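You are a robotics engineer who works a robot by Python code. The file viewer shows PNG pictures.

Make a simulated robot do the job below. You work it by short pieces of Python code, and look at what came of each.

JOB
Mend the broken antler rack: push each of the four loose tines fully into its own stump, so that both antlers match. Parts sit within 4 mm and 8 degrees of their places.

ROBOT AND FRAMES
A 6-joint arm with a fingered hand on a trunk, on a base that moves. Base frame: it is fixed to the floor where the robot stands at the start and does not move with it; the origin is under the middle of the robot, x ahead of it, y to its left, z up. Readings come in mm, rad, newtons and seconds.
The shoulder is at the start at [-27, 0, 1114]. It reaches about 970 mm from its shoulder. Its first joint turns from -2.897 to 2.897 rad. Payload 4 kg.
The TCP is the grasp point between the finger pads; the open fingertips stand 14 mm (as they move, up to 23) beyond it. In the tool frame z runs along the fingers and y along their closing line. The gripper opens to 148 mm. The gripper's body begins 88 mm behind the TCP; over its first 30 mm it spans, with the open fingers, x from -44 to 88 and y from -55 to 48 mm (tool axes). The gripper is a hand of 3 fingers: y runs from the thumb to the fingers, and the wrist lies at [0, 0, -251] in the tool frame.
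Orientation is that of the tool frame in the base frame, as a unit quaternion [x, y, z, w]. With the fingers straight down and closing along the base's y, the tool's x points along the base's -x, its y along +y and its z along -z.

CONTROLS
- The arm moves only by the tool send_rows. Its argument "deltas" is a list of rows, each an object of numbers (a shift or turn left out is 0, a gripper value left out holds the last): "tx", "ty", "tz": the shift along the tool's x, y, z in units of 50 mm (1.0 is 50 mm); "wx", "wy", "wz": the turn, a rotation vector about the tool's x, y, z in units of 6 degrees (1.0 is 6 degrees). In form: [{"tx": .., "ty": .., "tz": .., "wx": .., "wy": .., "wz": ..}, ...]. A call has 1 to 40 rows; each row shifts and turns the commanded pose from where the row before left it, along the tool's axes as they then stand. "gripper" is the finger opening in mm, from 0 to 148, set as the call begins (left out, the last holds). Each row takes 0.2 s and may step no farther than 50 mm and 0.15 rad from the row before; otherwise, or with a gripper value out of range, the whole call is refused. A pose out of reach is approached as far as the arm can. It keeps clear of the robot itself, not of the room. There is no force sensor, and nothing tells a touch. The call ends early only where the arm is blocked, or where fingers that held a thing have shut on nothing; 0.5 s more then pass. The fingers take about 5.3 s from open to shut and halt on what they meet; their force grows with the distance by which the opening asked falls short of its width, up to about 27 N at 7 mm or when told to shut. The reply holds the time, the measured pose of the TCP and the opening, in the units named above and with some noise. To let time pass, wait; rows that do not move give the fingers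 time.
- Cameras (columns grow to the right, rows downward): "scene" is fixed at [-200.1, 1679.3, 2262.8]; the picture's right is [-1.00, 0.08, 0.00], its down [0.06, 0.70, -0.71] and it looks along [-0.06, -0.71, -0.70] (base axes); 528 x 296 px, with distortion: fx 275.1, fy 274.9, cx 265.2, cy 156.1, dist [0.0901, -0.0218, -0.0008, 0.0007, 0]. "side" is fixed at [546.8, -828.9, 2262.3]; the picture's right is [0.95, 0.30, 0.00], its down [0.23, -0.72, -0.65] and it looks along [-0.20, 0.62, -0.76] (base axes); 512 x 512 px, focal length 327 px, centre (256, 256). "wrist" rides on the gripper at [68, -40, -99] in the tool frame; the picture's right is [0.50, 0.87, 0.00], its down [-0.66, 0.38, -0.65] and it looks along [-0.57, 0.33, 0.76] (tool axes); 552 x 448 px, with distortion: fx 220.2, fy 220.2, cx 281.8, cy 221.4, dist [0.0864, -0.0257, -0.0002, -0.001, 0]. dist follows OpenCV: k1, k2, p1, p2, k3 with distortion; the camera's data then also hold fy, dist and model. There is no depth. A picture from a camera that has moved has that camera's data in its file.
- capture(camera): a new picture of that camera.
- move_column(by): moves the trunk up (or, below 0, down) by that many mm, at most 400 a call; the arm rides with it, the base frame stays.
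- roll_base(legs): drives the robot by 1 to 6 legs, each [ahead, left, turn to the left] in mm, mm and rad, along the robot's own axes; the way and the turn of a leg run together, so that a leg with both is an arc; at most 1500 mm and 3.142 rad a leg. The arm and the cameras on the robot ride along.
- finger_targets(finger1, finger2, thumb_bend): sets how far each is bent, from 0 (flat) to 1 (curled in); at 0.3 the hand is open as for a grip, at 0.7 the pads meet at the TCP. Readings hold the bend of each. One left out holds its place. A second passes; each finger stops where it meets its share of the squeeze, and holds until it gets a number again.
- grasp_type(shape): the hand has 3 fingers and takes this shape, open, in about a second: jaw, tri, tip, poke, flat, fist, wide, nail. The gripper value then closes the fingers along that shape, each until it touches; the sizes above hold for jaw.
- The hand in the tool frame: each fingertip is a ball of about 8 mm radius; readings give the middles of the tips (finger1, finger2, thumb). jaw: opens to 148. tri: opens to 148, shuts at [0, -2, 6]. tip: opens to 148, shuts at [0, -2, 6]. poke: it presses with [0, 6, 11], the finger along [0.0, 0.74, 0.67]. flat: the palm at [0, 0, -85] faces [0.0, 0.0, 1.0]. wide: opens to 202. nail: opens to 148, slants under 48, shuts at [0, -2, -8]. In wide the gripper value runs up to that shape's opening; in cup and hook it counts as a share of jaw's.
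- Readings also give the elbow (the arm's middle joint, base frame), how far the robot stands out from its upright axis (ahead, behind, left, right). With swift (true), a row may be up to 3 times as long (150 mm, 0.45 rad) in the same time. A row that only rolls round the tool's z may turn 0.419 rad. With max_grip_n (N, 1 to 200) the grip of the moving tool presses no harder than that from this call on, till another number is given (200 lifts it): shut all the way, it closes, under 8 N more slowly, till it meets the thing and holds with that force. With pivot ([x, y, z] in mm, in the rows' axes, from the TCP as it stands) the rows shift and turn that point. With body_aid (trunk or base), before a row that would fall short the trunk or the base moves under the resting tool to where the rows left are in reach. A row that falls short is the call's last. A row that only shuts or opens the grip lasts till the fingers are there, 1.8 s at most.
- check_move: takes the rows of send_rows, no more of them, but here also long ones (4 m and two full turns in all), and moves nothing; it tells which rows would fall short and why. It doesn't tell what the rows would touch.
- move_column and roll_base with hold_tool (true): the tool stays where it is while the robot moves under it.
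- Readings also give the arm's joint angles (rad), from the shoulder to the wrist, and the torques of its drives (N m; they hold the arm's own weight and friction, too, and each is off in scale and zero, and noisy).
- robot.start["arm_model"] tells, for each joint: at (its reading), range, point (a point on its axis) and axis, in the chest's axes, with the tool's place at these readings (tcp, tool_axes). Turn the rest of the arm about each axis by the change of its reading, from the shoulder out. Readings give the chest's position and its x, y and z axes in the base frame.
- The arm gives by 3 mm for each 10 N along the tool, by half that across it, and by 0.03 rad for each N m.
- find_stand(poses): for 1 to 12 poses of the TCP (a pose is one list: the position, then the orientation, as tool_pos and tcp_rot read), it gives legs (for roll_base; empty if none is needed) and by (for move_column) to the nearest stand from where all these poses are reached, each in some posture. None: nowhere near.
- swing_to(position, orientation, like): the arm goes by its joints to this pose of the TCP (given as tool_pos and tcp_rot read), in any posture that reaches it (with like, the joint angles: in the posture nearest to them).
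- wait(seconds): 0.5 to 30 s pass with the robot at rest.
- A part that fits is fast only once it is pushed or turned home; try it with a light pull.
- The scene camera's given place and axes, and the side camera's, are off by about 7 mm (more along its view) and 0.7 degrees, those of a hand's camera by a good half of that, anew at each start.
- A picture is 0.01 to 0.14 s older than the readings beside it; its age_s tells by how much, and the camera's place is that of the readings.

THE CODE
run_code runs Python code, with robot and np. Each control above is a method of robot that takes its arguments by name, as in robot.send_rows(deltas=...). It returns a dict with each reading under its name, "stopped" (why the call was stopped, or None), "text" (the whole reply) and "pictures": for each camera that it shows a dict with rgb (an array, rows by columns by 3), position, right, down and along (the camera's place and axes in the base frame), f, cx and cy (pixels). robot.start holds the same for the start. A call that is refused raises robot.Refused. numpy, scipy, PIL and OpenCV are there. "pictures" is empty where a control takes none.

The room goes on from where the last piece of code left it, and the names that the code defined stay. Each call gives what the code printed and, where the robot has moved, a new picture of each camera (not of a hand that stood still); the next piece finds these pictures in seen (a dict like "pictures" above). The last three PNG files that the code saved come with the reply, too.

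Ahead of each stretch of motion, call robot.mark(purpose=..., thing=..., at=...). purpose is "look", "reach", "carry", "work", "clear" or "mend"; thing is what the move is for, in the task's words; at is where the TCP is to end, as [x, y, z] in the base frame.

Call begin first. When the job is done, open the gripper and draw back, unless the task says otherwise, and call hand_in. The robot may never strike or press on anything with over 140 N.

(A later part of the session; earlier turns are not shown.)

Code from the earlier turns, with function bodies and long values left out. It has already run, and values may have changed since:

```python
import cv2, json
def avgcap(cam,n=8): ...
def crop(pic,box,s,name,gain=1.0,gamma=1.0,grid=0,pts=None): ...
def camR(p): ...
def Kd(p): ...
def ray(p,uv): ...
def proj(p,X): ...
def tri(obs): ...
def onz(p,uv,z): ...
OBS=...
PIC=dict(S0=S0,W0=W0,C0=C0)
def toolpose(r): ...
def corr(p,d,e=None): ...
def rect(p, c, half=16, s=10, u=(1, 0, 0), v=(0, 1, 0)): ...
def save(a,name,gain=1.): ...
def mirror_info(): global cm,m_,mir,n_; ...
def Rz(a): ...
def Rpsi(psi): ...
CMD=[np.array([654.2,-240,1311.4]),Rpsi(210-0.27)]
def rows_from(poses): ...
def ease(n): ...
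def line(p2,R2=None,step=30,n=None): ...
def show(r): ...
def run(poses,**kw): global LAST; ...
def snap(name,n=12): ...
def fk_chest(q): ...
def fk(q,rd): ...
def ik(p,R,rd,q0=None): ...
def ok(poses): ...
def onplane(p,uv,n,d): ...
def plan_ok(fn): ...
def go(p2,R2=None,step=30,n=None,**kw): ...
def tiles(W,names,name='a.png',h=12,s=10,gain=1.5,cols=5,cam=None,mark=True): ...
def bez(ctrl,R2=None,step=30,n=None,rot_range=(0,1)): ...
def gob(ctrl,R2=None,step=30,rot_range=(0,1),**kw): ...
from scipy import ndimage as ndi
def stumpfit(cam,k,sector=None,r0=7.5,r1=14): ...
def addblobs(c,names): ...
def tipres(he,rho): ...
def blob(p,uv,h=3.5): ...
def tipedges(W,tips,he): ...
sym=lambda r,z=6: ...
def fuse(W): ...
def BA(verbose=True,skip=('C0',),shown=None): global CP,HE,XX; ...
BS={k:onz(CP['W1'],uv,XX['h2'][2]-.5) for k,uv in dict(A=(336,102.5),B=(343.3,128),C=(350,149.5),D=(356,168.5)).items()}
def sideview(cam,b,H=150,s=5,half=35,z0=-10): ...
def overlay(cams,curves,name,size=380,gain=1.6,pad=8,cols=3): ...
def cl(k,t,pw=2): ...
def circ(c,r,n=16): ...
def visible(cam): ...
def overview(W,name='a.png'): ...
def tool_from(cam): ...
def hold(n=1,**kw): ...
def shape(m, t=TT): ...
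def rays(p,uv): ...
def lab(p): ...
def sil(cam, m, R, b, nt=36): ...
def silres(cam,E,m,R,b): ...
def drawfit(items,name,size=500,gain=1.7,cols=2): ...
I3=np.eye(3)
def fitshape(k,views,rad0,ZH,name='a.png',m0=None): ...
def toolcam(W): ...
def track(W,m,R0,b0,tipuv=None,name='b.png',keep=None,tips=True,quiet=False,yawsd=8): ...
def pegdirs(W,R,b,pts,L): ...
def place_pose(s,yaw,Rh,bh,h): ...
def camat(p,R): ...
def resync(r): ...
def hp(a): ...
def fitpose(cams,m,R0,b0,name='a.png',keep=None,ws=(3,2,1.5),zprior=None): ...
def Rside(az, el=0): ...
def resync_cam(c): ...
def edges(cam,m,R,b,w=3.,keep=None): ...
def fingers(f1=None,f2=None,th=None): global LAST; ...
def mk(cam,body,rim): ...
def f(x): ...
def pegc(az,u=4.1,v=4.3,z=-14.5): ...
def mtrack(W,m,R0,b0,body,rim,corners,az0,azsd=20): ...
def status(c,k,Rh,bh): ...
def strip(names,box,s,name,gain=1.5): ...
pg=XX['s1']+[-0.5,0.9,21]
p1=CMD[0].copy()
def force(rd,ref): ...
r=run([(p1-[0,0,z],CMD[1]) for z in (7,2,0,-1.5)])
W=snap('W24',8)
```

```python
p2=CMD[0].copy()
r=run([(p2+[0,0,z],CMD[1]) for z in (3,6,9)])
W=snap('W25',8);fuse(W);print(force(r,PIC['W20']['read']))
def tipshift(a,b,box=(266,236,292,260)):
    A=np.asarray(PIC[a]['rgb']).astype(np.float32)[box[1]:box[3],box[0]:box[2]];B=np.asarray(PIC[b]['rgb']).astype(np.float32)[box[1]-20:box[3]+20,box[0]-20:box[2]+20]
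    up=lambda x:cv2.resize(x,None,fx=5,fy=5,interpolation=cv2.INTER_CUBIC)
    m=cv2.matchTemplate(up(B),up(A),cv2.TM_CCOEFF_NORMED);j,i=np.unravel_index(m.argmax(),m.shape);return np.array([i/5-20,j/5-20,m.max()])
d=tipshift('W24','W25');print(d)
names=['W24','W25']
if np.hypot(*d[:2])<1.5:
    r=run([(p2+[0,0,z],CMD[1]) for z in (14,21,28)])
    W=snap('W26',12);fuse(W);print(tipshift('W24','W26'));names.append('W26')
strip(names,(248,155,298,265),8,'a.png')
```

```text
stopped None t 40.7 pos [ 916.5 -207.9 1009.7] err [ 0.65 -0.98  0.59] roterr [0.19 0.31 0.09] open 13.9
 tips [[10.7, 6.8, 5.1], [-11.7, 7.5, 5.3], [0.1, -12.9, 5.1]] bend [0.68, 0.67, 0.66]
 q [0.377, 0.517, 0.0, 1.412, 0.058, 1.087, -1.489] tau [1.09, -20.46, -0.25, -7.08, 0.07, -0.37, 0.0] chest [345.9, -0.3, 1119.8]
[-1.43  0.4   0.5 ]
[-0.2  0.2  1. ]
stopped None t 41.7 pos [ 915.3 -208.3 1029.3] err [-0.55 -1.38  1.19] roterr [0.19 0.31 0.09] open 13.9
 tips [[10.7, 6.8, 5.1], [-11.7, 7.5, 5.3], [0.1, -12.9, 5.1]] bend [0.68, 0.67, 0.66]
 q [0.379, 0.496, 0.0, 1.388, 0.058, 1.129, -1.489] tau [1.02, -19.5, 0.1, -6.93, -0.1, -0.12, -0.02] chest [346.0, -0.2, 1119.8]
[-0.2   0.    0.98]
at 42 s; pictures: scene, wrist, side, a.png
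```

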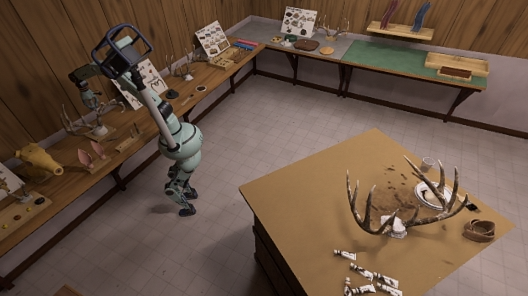

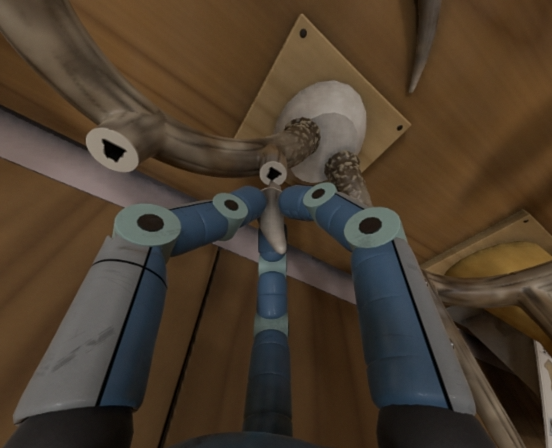

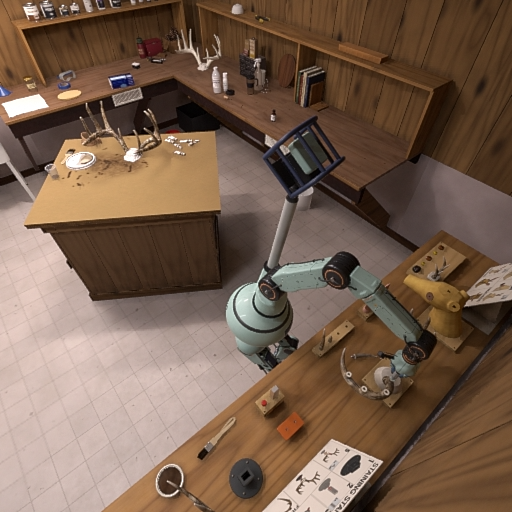

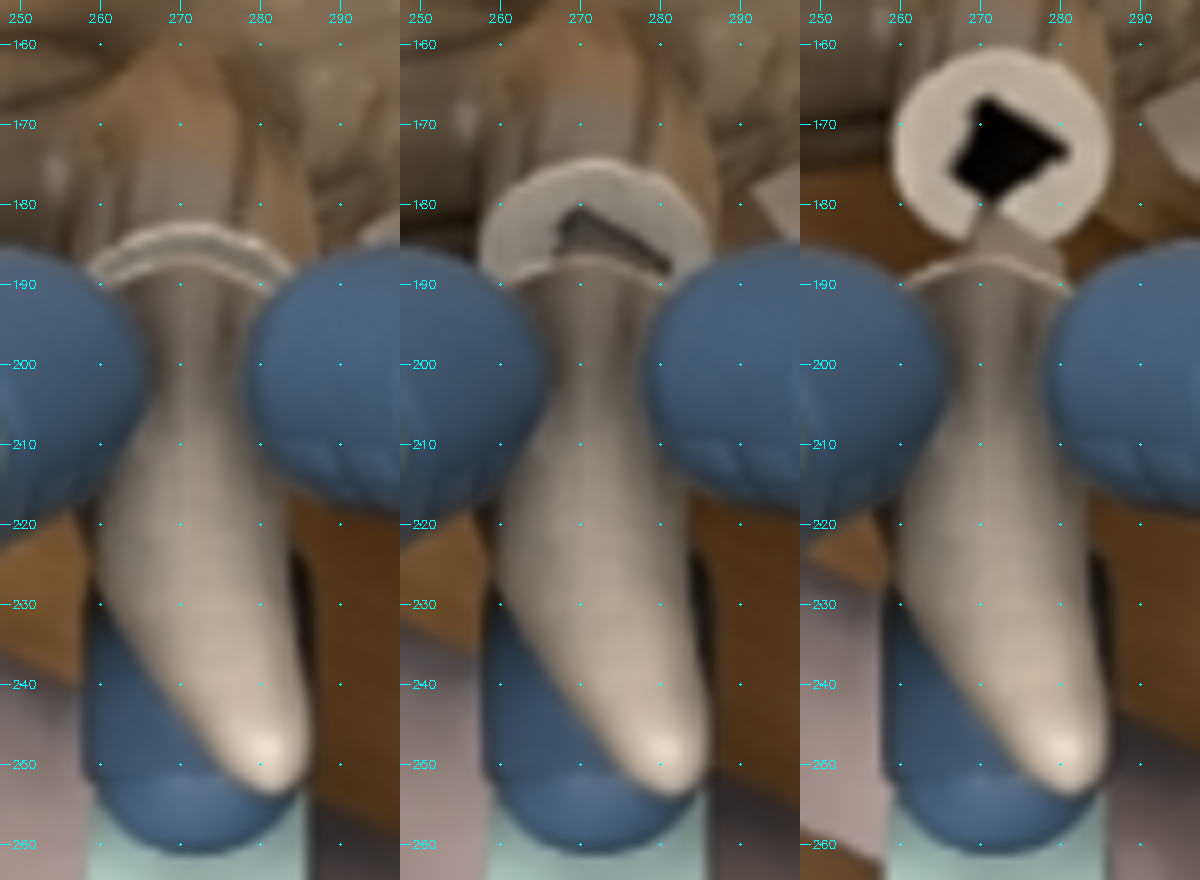

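```python
r=run([(p2+[0,0,z],CMD[1]) for z in (22,16,13,10,6,2,-2,-5,-8,-11,-13.5)])
W=snap('W27',8);fuse(W);print(force(r,PIC['W20']['read']),tipshift('W24','W27'))
r=run([(p2+[0,0,z],CMD[1]) for z in (-9,-5,-3.5,-2.5)])
W=snap('W28',8);fuse(W);print(force(r,PIC['W20']['read']),tipshift('W24','W28'))
strip(['W23','W27','W28'],(248,165,298,265),8,'a.png')
```

```text
stopped None t 44.0 pos [ 915.7 -207.3  996.4] err [-0.15 -0.38  9.79] roterr [-0.25 -0.06 -0.02] open 14.3
 tips [[10.7, 6.8, 5.1], [-11.7, 7.5, 5.3], [-0.1, -12.0, 3.8]] bend [0.68, 0.67, 0.66]
 q [0.375, 0.531, 0.0, 1.433, 0.059, 1.047, -1.489] tau [-0.4, -7.69, -0.12, 0.2, 0.08, -0.5, -0.01] chest [345.3, -0.8, 1118.2]
[-1.7  -0.86 22.81] [0.8  0.8  0.98]
stopped None t 44.9 pos [ 915.3 -206.8  996.7] err [-0.55  0.12 -0.91] roterr [-0.03  0.36 -0.02] open 14.4
 tips [[10.7, 6.8, 5.1], [-11.7, 7.5, 5.3], [0.4, -12.9, 5.5]] bend [0.68, 0.67, 0.66]
 q [0.375, 0.529, 0.0, 1.426, 0.058, 1.059, -1.489] tau [0.54, -19.52, -0.09, -7.54, 0.24, -0.62, -0.01] chest [345.9, -1.1, 1118.2]
[-3.73  0.37  2.43] [0. 0. 1.]
at 45 s; pictures: scene, wrist, side, a.png
```

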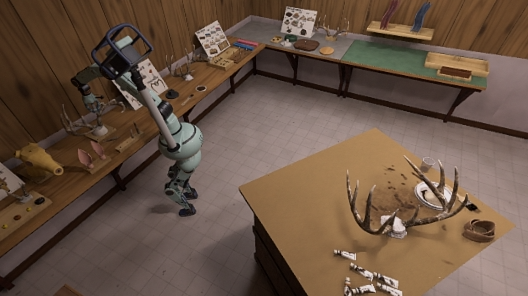

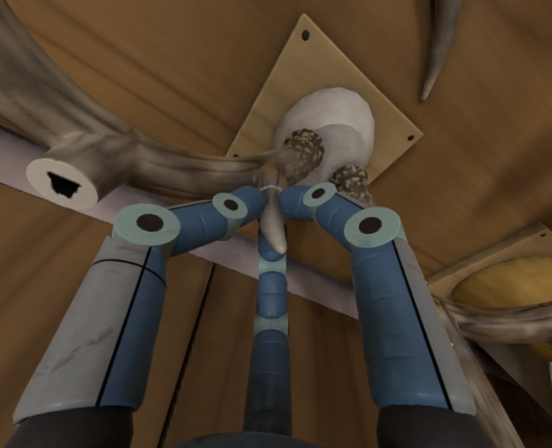

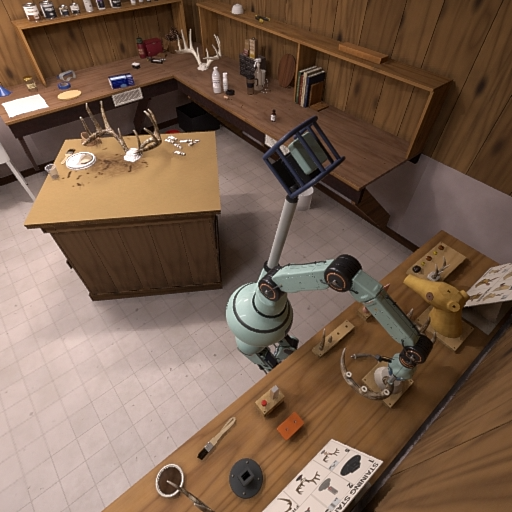

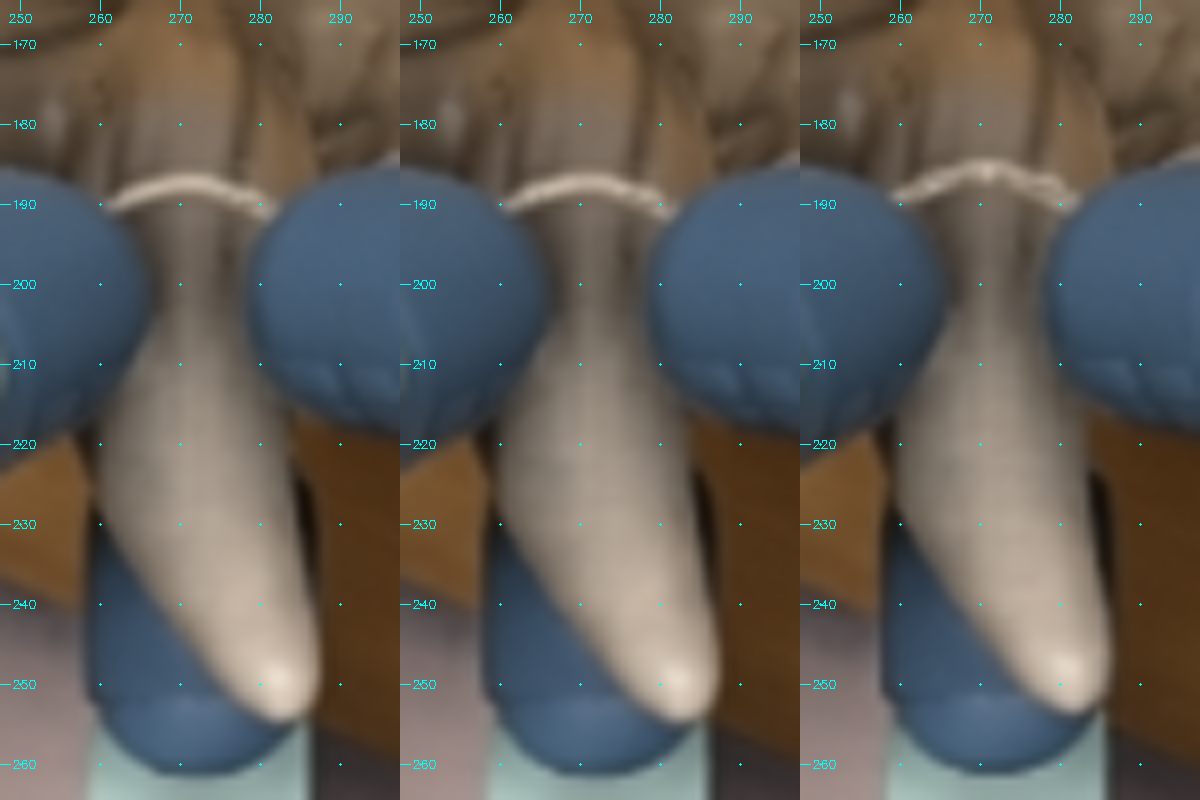

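```python
r=run([(p2+[0,0,z],CMD[1]) for z in (-1.2,)])
W=snap('W29',12);fuse(W);print(force(r,PIC['W20']['read']),tipshift('W24','W29'))
strip(['W27','W28','W29'],(255,175,290,200),11,'a.png')
```

```text
stopped None t 45.5 pos [ 916.  -207.2  998.2] err [ 0.15 -0.28 -0.71] roterr [ 0.08  0.33 -0.02] open 14.4
 tips [[10.7, 6.8, 5.1], [-11.7, 7.5, 5.3], [0.4, -12.9, 5.5]] bend [0.68, 0.67, 0.66]
 q [0.375, 0.527, 0.0, 1.426, 0.059, 1.063, -1.489] tau [1.11, -21.18, -0.2, -7.66, 0.16, -0.41, -0.06] chest [346.1, -1.1, 1118.3]
[-1.82  0.47 -0.68] [-0.2  0.   1. ]
at 46 s; pictures: scene, wrist, side, a.png
```

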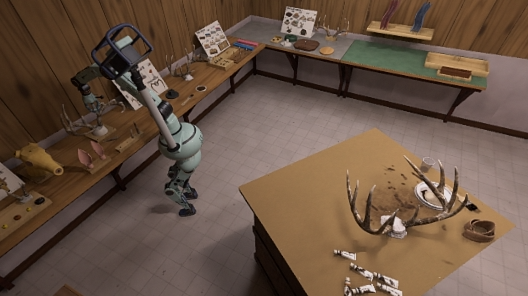

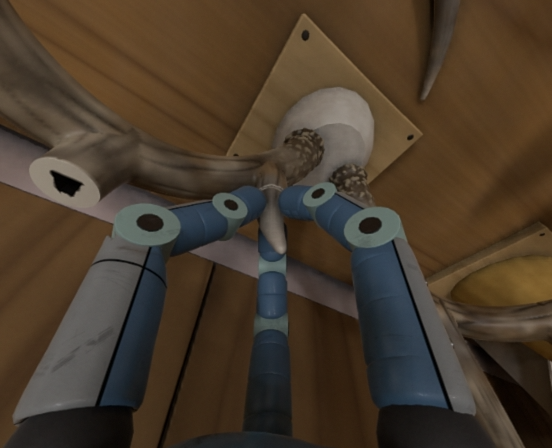

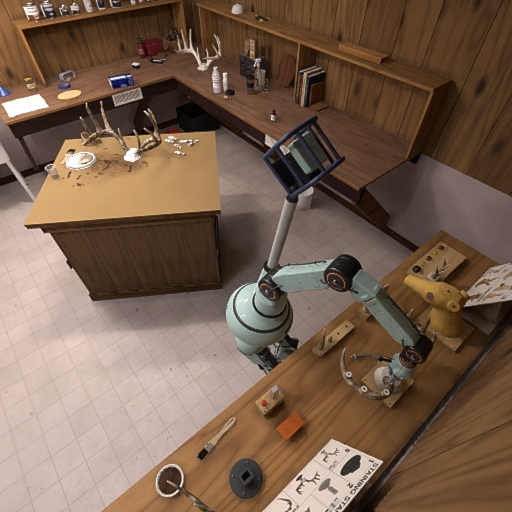

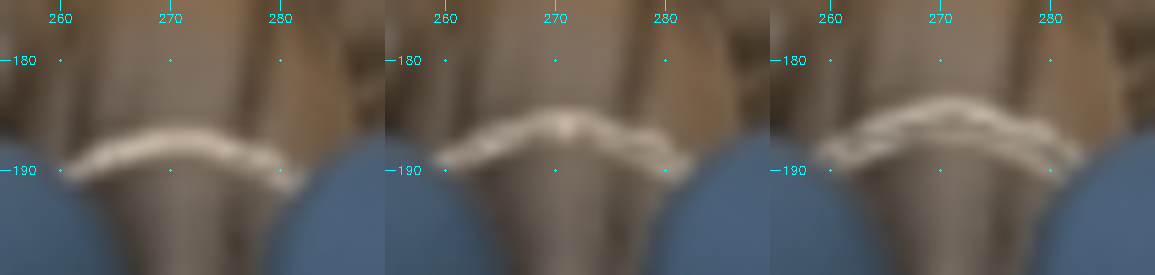

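```python
r=run([(p2+[0,0,z],CMD[1]) for z in (-6,-11,-16,-19,-21,-21)])
W=snap('W30',8);fuse(W);print(force(r,PIC['W20']['read']),tipshift('W24','W30'))
strip(['W27','W30'],(248,165,298,265),9,'a.png')
```

```text
stopped None t 46.8 pos [ 914.6 -207.1  995.9] err [-1.25 -0.18 16.79] roterr [-0.22 -0.42  0.09] open 15.3
 tips [[10.7, 6.8, 5.1], [-11.7, 7.5, 5.3], [0.2, -13.4, 3.6]] bend [0.68, 0.68, 0.66]
 q [0.375, 0.532, 0.0, 1.433, 0.058, 1.042, -1.489] tau [-0.09, -1.74, -0.19, 3.26, 0.14, -0.75, -0.01] chest [344.3, 0.6, 1117.8]
[-2.21  0.29 33.23] [0.8  1.8  0.98]
at 47 s; pictures: scene, wrist, side, a.png
```

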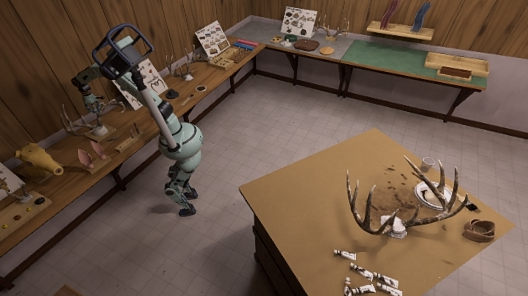

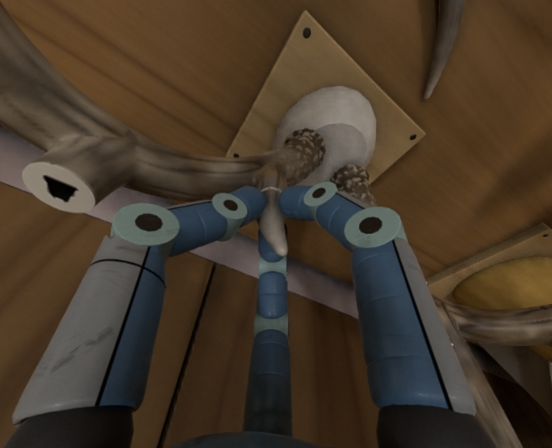

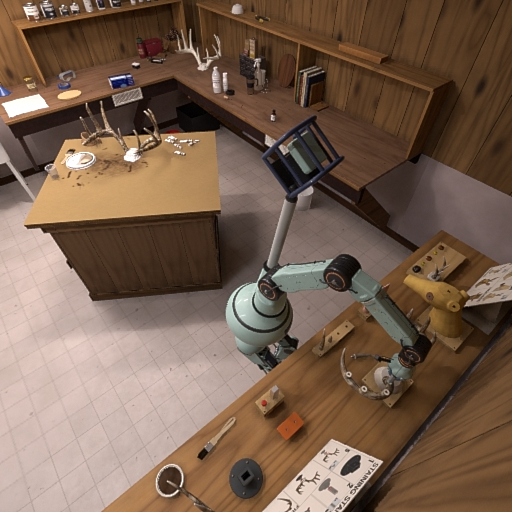

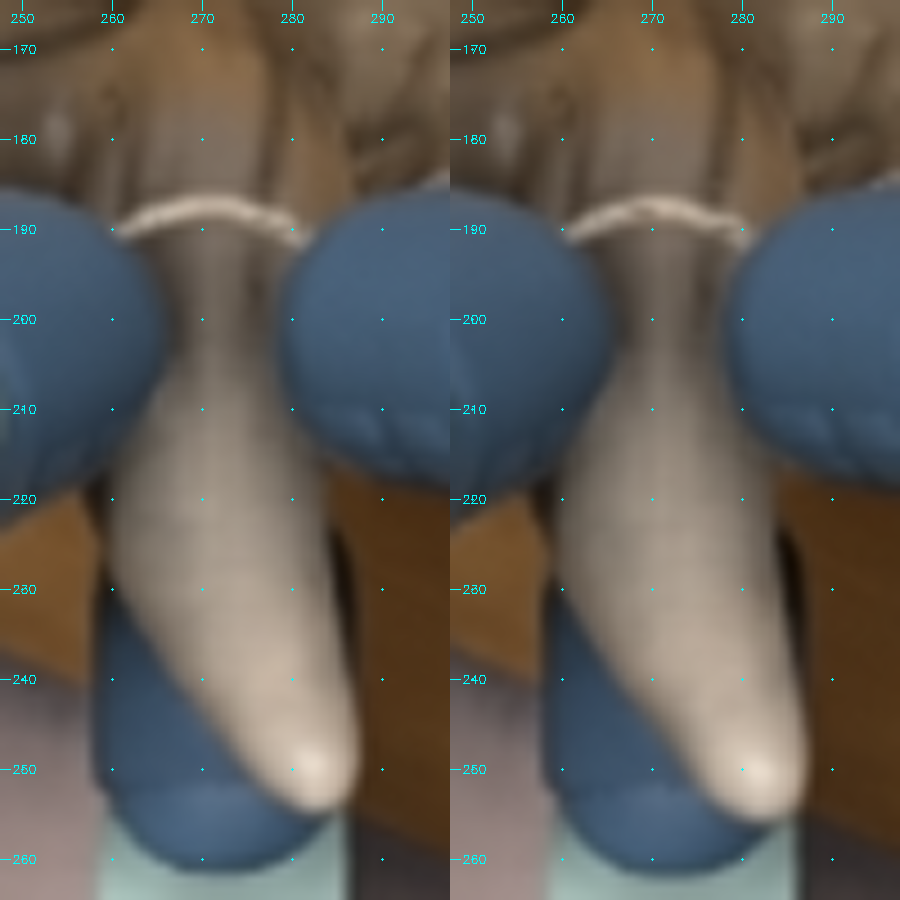

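```python
r=run([(p2+[0,0,z],CMD[1]) for z in (-14,-8,-4,-1.2)])
W=snap('W31',8);fuse(W);print(force(r,PIC['W20']['read']),tipshift('W24','W31'))
strip(['W30','W29','W31'],(255,175,290,200),11,'a.png')
```

```text
stopped None t 48.0 pos [ 915.2 -207.   999.8] err [-0.65 -0.08  0.89] roterr [-0.06  0.25 -0.02] open 14.7
 tips [[10.7, 6.8, 5.1], [-11.7, 7.5, 5.3], [0.2, -13.4, 3.6]] bend [0.68, 0.67, 0.66]
 q [0.375, 0.525, 0.0, 1.426, 0.059, 1.063, -1.489] tau [1.17, -20.47, 0.01, -7.18, 0.04, -0.2, -0.03] chest [346.3, -1.0, 1119.6]
[-1.25  0.46  0.37] [-0.6  0.2  1. ]
at 48 s; pictures: scene, wrist, side, a.png
```

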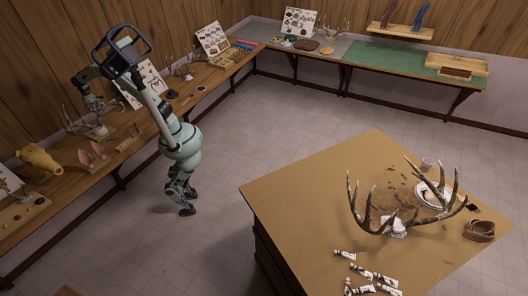

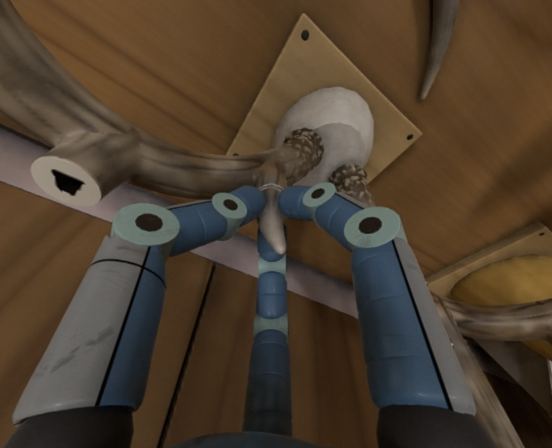

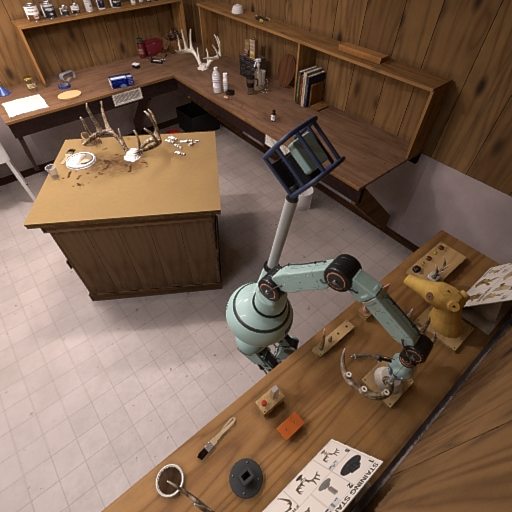

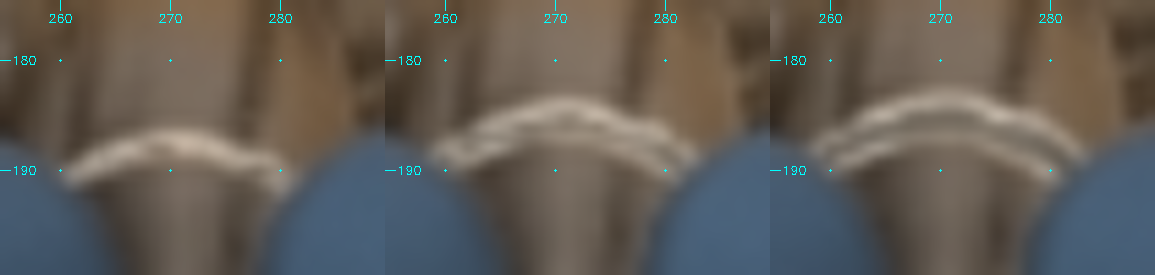

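```python
r=run([(p2+[0,0,z],CMD[1]) for z in (-5,-9,-9,-5.5)])
robot.mark(purpose="clear",thing="loose tine (shortest)",at=(p2+[0,0,45]).tolist())
r=run([(p2+[0,0,z],CMD[1]) for z in (-5.5,-5,-4,-2,5,18,32,45)],gripper=46)
W=snap('W32',12);fuse(W)
strip(['W32'],(235,125,315,215),11,'a.png')
tiles(W,list(XX),'b.png',h=20,s=6,gain=1.2)
```

```text
stopped None t 48.9 pos [ 915.1 -206.8  997.6] err [-0.75  0.12  2.99] roterr [-0.17  0.28 -0.02] open 14.7
 tips [[10.7, 6.8, 5.1], [-11.7, 7.5, 5.3], [0.2, -13.4, 3.6]] bend [0.68, 0.67, 0.66]
 q [0.375, 0.531, 0.0, 1.428, 0.058, 1.058, -1.487] tau [0.84, -18.59, 0.02, -5.87, 0.16, -0.7, 0.03] chest [345.8, -0.8, 1119.7]
stopped None t 51.9 pos [ 915.1 -207.9 1045.2] err [-0.75 -0.98  0.09] roterr [-0.06  0.25 -0.02] open 47.6
 tips [[27.0, 15.9, 6.6], [-26.5, 15.4, 6.3], [-0.3, -31.6, 6.1]] bend [0.57, 0.58, 0.57]
 q [0.38, 0.483, 0.0, 1.361, 0.058, 1.171, -1.487] tau [1.51, -19.74, 0.1, -7.13, -0.1, -0.15, -0.04] chest [346.5, -1.0, 1119.7]
at 52 s; pictures: scene, wrist, side, a.png, b.png
```

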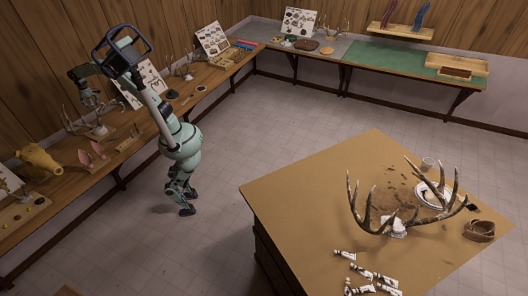

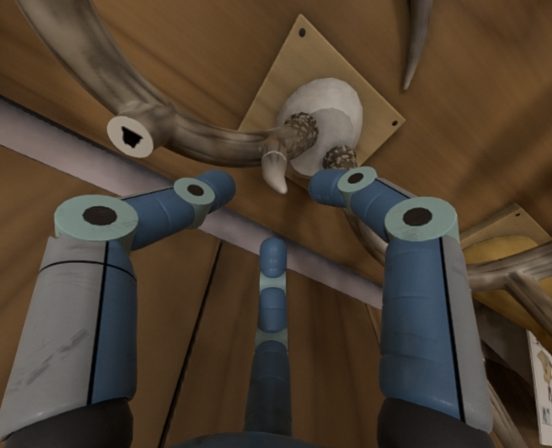

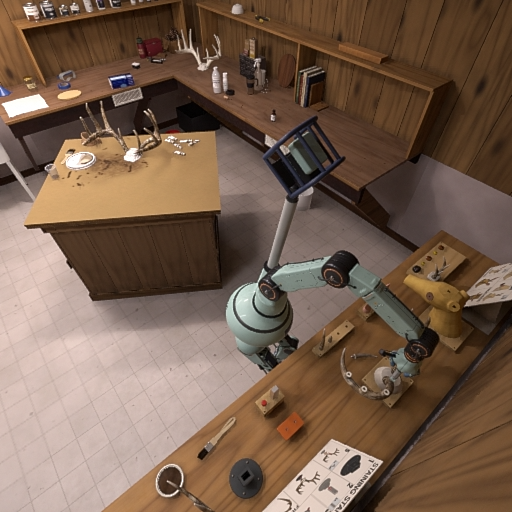

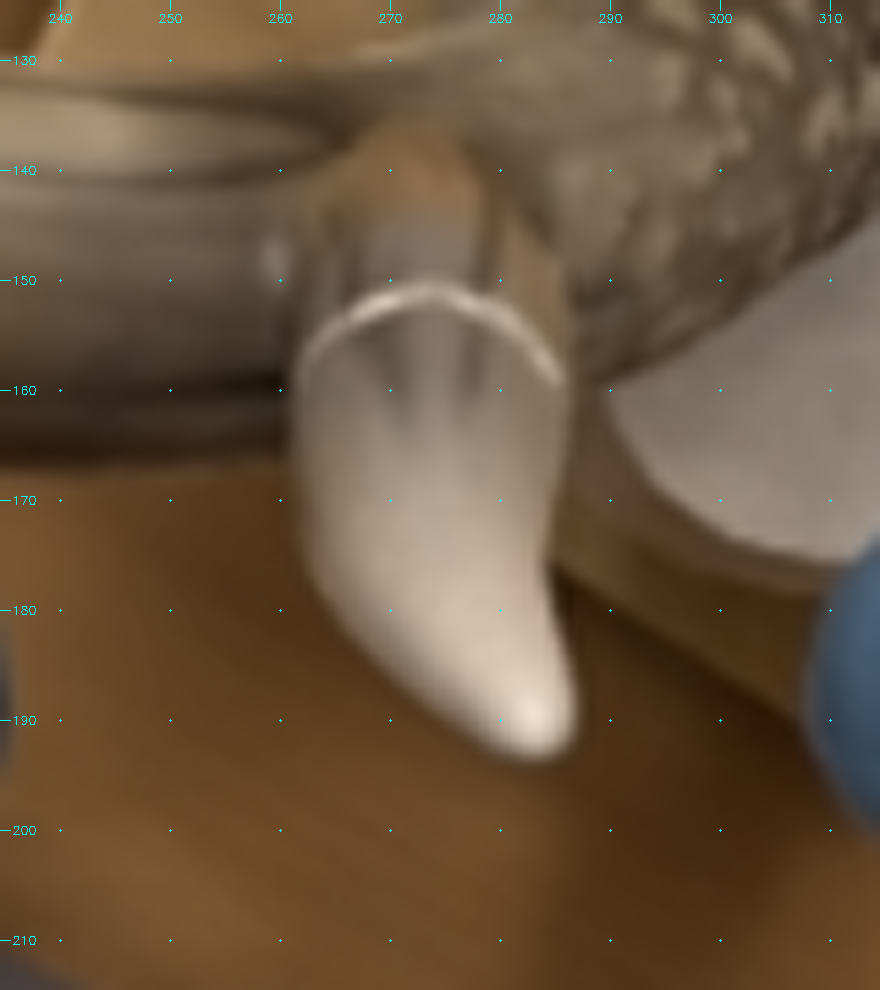

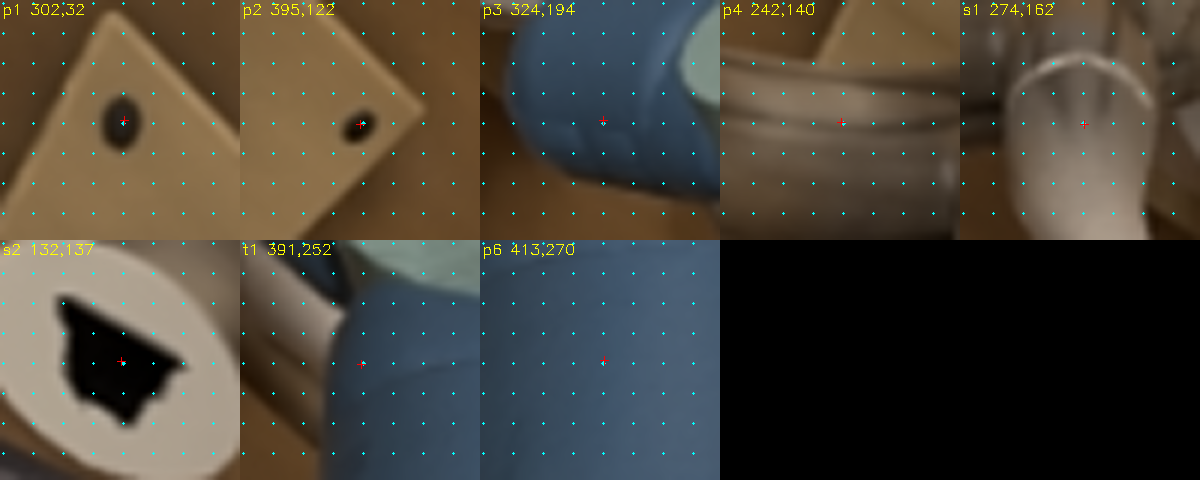

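```python
OBS['W32']=dict(p1=blob(W,(301.7,31.9),6),p2=blob(W,(394.4,122.5),4.5));addblobs('W32',['s2']);OBS.pop('W20')
BA(False);resync_cam('W32');XX.pop('xC',None);XX.pop('xD',None)
BS['A']=np.array([633.6,-101.7,846.4]);print(XX['At'],XX['At']-BS['A'])
robot.mark(purpose="reach",thing="loose tine (longest)",at=[632.5,-99.5,911])
r=gob([[880,-190,1100],[635,-85,1130],[628,-90,1015]],Rpsi(152),step=32)
W=snap('W33',16);fuse(W)
overview(W);tiles(W,list(XX),'b.png')
crop(W,(225,90,335,200),8,'c.png',gain=1.6,grid=10)
```

```text
W32 s2 rad 10.97 e 0.08 [-1.39  0.92]
cmd err [ 0.17 -0.7   0.47] [0.08 0.31 0.01]
[623.37 -79.74 986.07] [-10.23  21.96 139.67]
stopped None t 55.1 pos [ 626.8  -86.9 1014. ] err [-1.2  3.1 -1. ] roterr [-0.11 -0.2  -0.05] open 47.6
 tips [[27.0, 15.9, 6.6], [-26.5, 15.4, 6.3], [-0.3, -31.6, 6.1]] bend [0.57, 0.58, 0.57]
 q [0.361, -0.237, 0.0, 2.489, 0.075, 0.752, -0.976] tau [0.7, -5.92, -0.16, -5.32, 0.05, -0.26, -0.08] chest [346.3, -0.9, 1119.7]
at 55 s; pictures: scene, wrist, side, a.png, b.png, c.png
```

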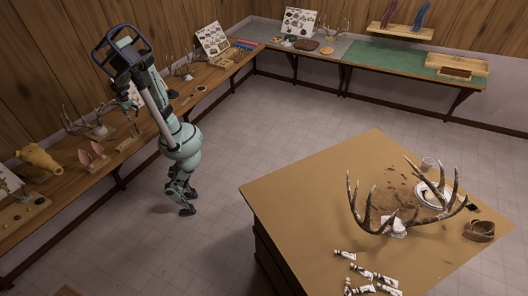

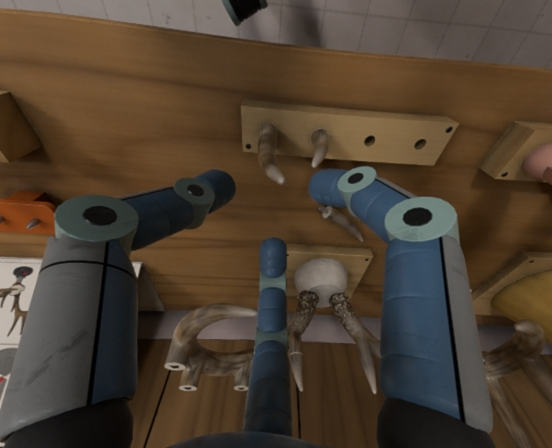

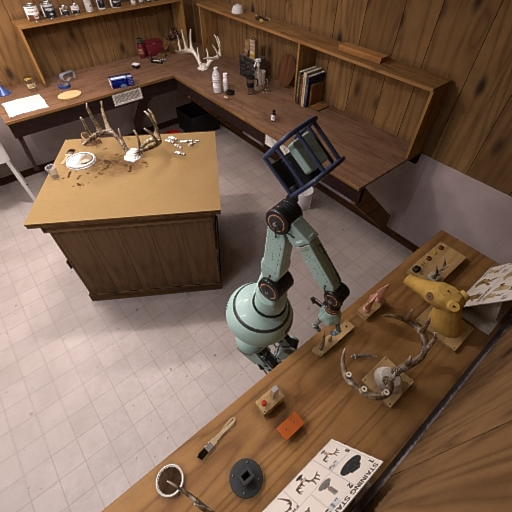

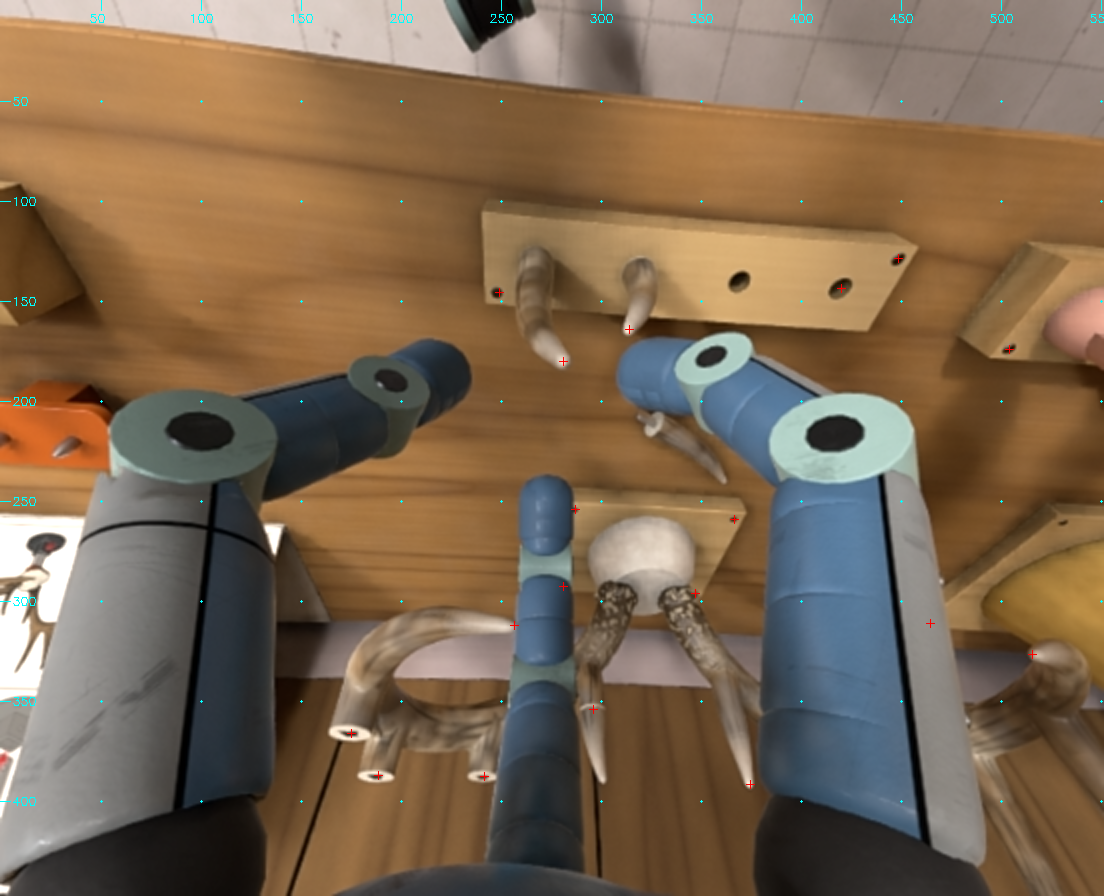

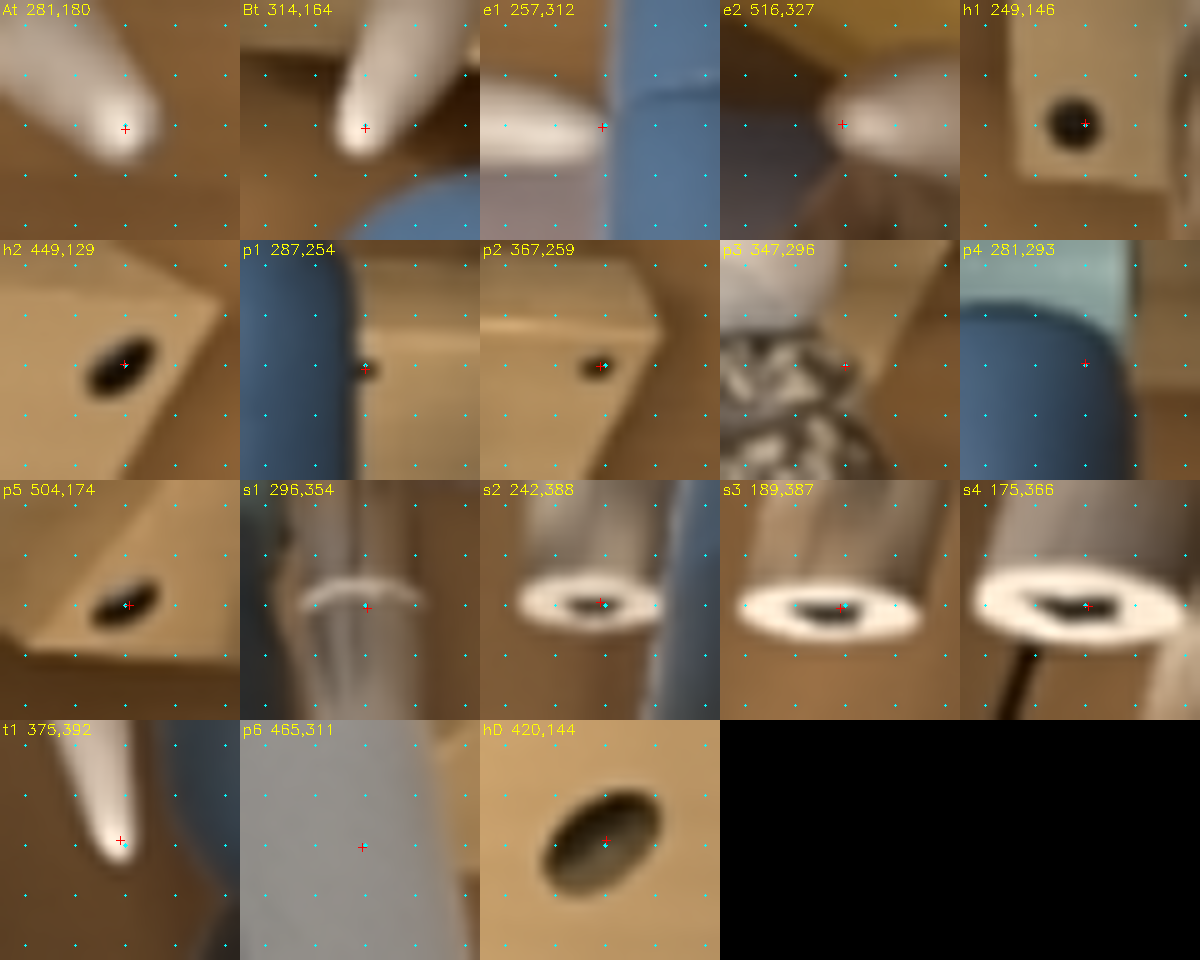

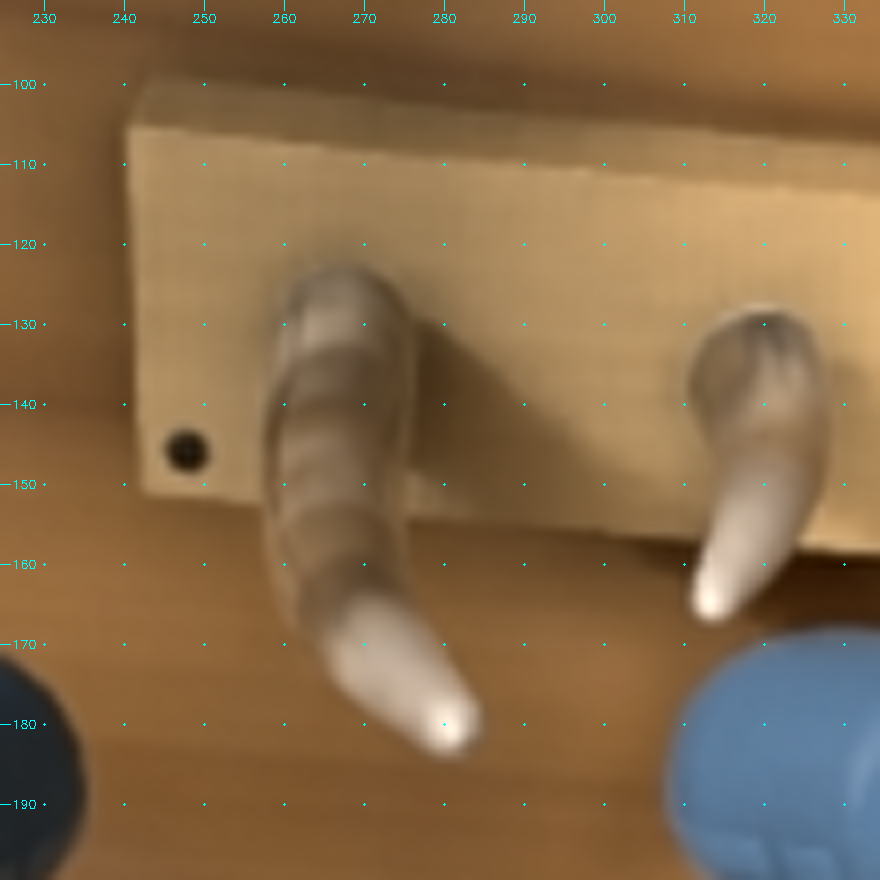

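```python
OBS['W33']=dict(h1=blob(W,(247.9,145.9),4.2),h2=blob(W,(448.6,129.1),5),p2=blob(W,(366.2,259.2),3),p5=blob(W,(504,174),4.5),hD=(419.7,143.8),s2=(240.8,387.8),s3=(187.5,387.7),s4=(174.6,366.1),At=(280.8,180.2),Bt=(313.7,164.3),t1=(374.3,392))
BA(shown=['At','Bt','h1','hD','s2','s3','s4']);resync_cam('W33');mirror_info()
LUM=1.0
def edges(cam,m,R,b,w=3.,keep=None):
    uv,n,K=sil(cam,m,R,b);L=np.asarray(cam['rgb']).astype(np.float32);ss=np.arange(-w-2,w+2,.1);out=[];kk=[]
    vis=silres(cam,(uv,rays(cam,uv),K*0),m,R,b)>-.3
    for p,d,k,vi in zip(uv,n,K,vis):
        if keep is not None and not keep(p,k): continue
        if k==0 and not vi: continue
        q=p+ss[:,None]*d
        if q.min()<1 or q[:,1].max()>L.shape[0]-2: continue
        v=np.array([ndi.map_coordinates(L[...,c],[q[:,1],q[:,0]],order=1) for c in range(3)]).T
        ins=v[max(0,int(10*w)-5)]
        if ins[2]>ins[0]: continue
        f=np.c_[LUM*v.mean(1),2*(v[:,0]-v[:,2])]
        g=np.linalg.norm(ndi.gaussian_filter1d(f,6,axis=0,order=1,mode='nearest'),axis=1);g[abs(ss)>w]=0
        i=g.argmax()
        if g[i]<.45 or abs(ss[i])>w-.2: continue
        out.append(q[i]);kk.append(k)
    out=np.array(out);return out,rays(cam,out),np.array(kk)
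LUM=0.6
radA=np.array([10.7,10.1,9.4,8.5,7.4,5.8,4,2.4])
mA,bA=fitshape('A',['W1','W2','W33'],radA,846.2)
print(bA+shape(mA,59/mA[2])[0],shape(mA,59/mA[2])[1])
```

```text
cost 57.48728970984655 HE [ 5.08 -2.85  4.54] [ 0.06  0.32 -0.05] sd [0.19 0.21 0.35] [0.05 0.05 0.06]
S0 [ 3.09 -5.01 -3.16] [-0.16  0.11 -0.12] {}
W0 [-0.49 -0.38 -0.03] [0.06 0.03 0.06] {}
W1 [-0.17  0.21  0.14] [ 0.05 -0.01  0.03] {}
W2 [ 0.05 -0.01  0.34] [ 0.02 -0.05  0.  ] {}
W3 [-0.19 -0.2   0.13] [-0.02 -0.04  0.02] {'p6': [0.4, 0.2]}
W4 [-0.24 -0.12 -0.07] [-0.02  0.02 -0.04] {}
W5 [ 0.07 -0.07 -0.14] [-0.05 -0.01 -0.04] {}
W7 [ 0.09 -0.17 -0.01] [ 0.02  0.07 -0.  ] {}
W8 [ 0.22  0.03 -0.  ] [0.   0.   0.05] {}
W9 [ 0.48 -0.05  0.29] [-0.01 -0.06 -0.01] {'Bt': [-1.2, -0.3]}
W10 [ 0.08 -0.15  0.06] [ 0.01 -0.01 -0.05] {}
W12 [-0.18  0.03 -0.06] [ 0.02  0.03 -0.02] {}
W13 [-0.1   0.03 -0.1 ] [-0.  0. -0.] {}
W32 [-0.16  0.32 -0.44] [0.02 0.04 0.  ] {}
W33 [ 0.24  0.28 -0.16] [-0.02  0.01  0.06] {}
At [623.34 -79.56 985.85]; Bt [658.64 -63.39 917.52]; h1 [ 636.84 -130.78  846.31]; hD [731.58  49.43 845.57]; s2 [ 887.46 -284.58 1015.68]; s3 [ 804.6  -303.35 1028.98]; s4 [ 743.77 -265.41 1027.9 ]
cmd err [-1.15  2.83 -0.28] [-0.09 -0.25  0.03]
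[ 938.41 -155.67  840.1 ] [0.54 0.84 0.  ] 57.11252115898404 [ 1.33  0.92 -0.09]
1 [-3.93  7.16 44.17] 8.167231954762398 118.73899773374895
2 [ -2.38  26.91 140.7 ] 27.016618354923505 95.05768839880653
3 [  2.87  19.22 104.9 ] 19.431393521067882 81.50503510496462
4 [ 4.46 13.67 72.39] 14.382275443799244 71.95519126005998
shape [  -9.8    21.86  137.78    9.71  -30.85   -6.41   50.24   10.05    8.21    7.92    7.65    6.61    5.35    3.79    2.6   633.22 -101.98] med 0.13656606475999503 lean az 114.15430050153537 23.9557927769331
[[ 633.18 -101.24  905.2 ]] [7.71]
at 55 s; pictures: a.png
```

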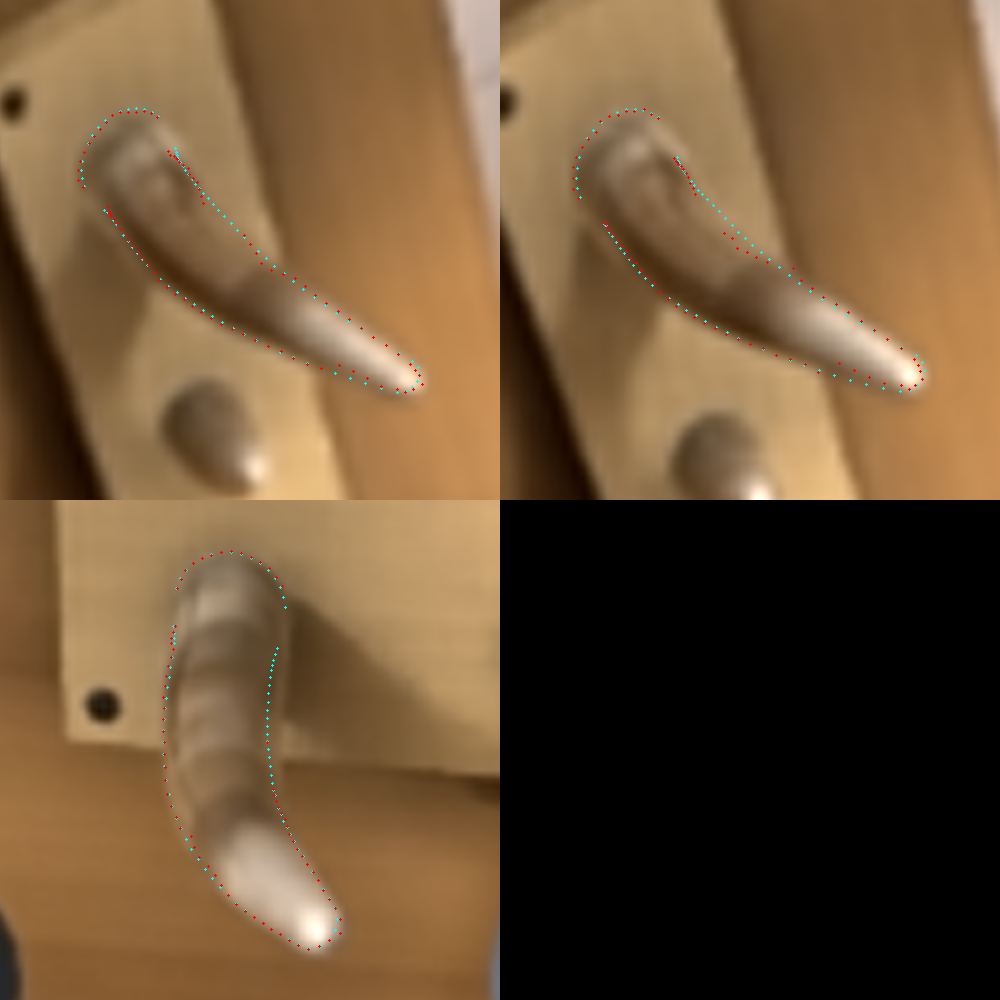

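```python
r=gob([[627.5,-88,975],[632.9,-100.2,950],[632.9,-100.2,911.5]],Rpsi(152),step=22)
W=snap('W34',16);fuse(W)
tiles(W,list(XX),'b.png')
crop(W,(225,145,355,400),4,'c.png',gain=1.8,grid=10,pts=sil(corr(W,HE),mA,I3,bA,18)[0])
```

```text
stopped None t 56.8 pos [ 632.4 -102.4  911. ] err [-0.5 -2.2 -0.5] roterr [ 0.1  -0.06 -0.05] open 47.6
 tips [[27.0, 15.9, 6.6], [-26.5, 15.4, 6.3], [-0.3, -31.6, 6.1]] bend [0.57, 0.58, 0.57]
 q [0.386, 0.089, 0.0, 2.56, 0.155, 0.367, -1.091] tau [0.84, -10.52, -0.17, -3.01, 0.02, -0.27, -0.07] chest [346.4, -1.0, 1119.7]
at 57 s; pictures: scene, wrist, side, b.png, c.png
```

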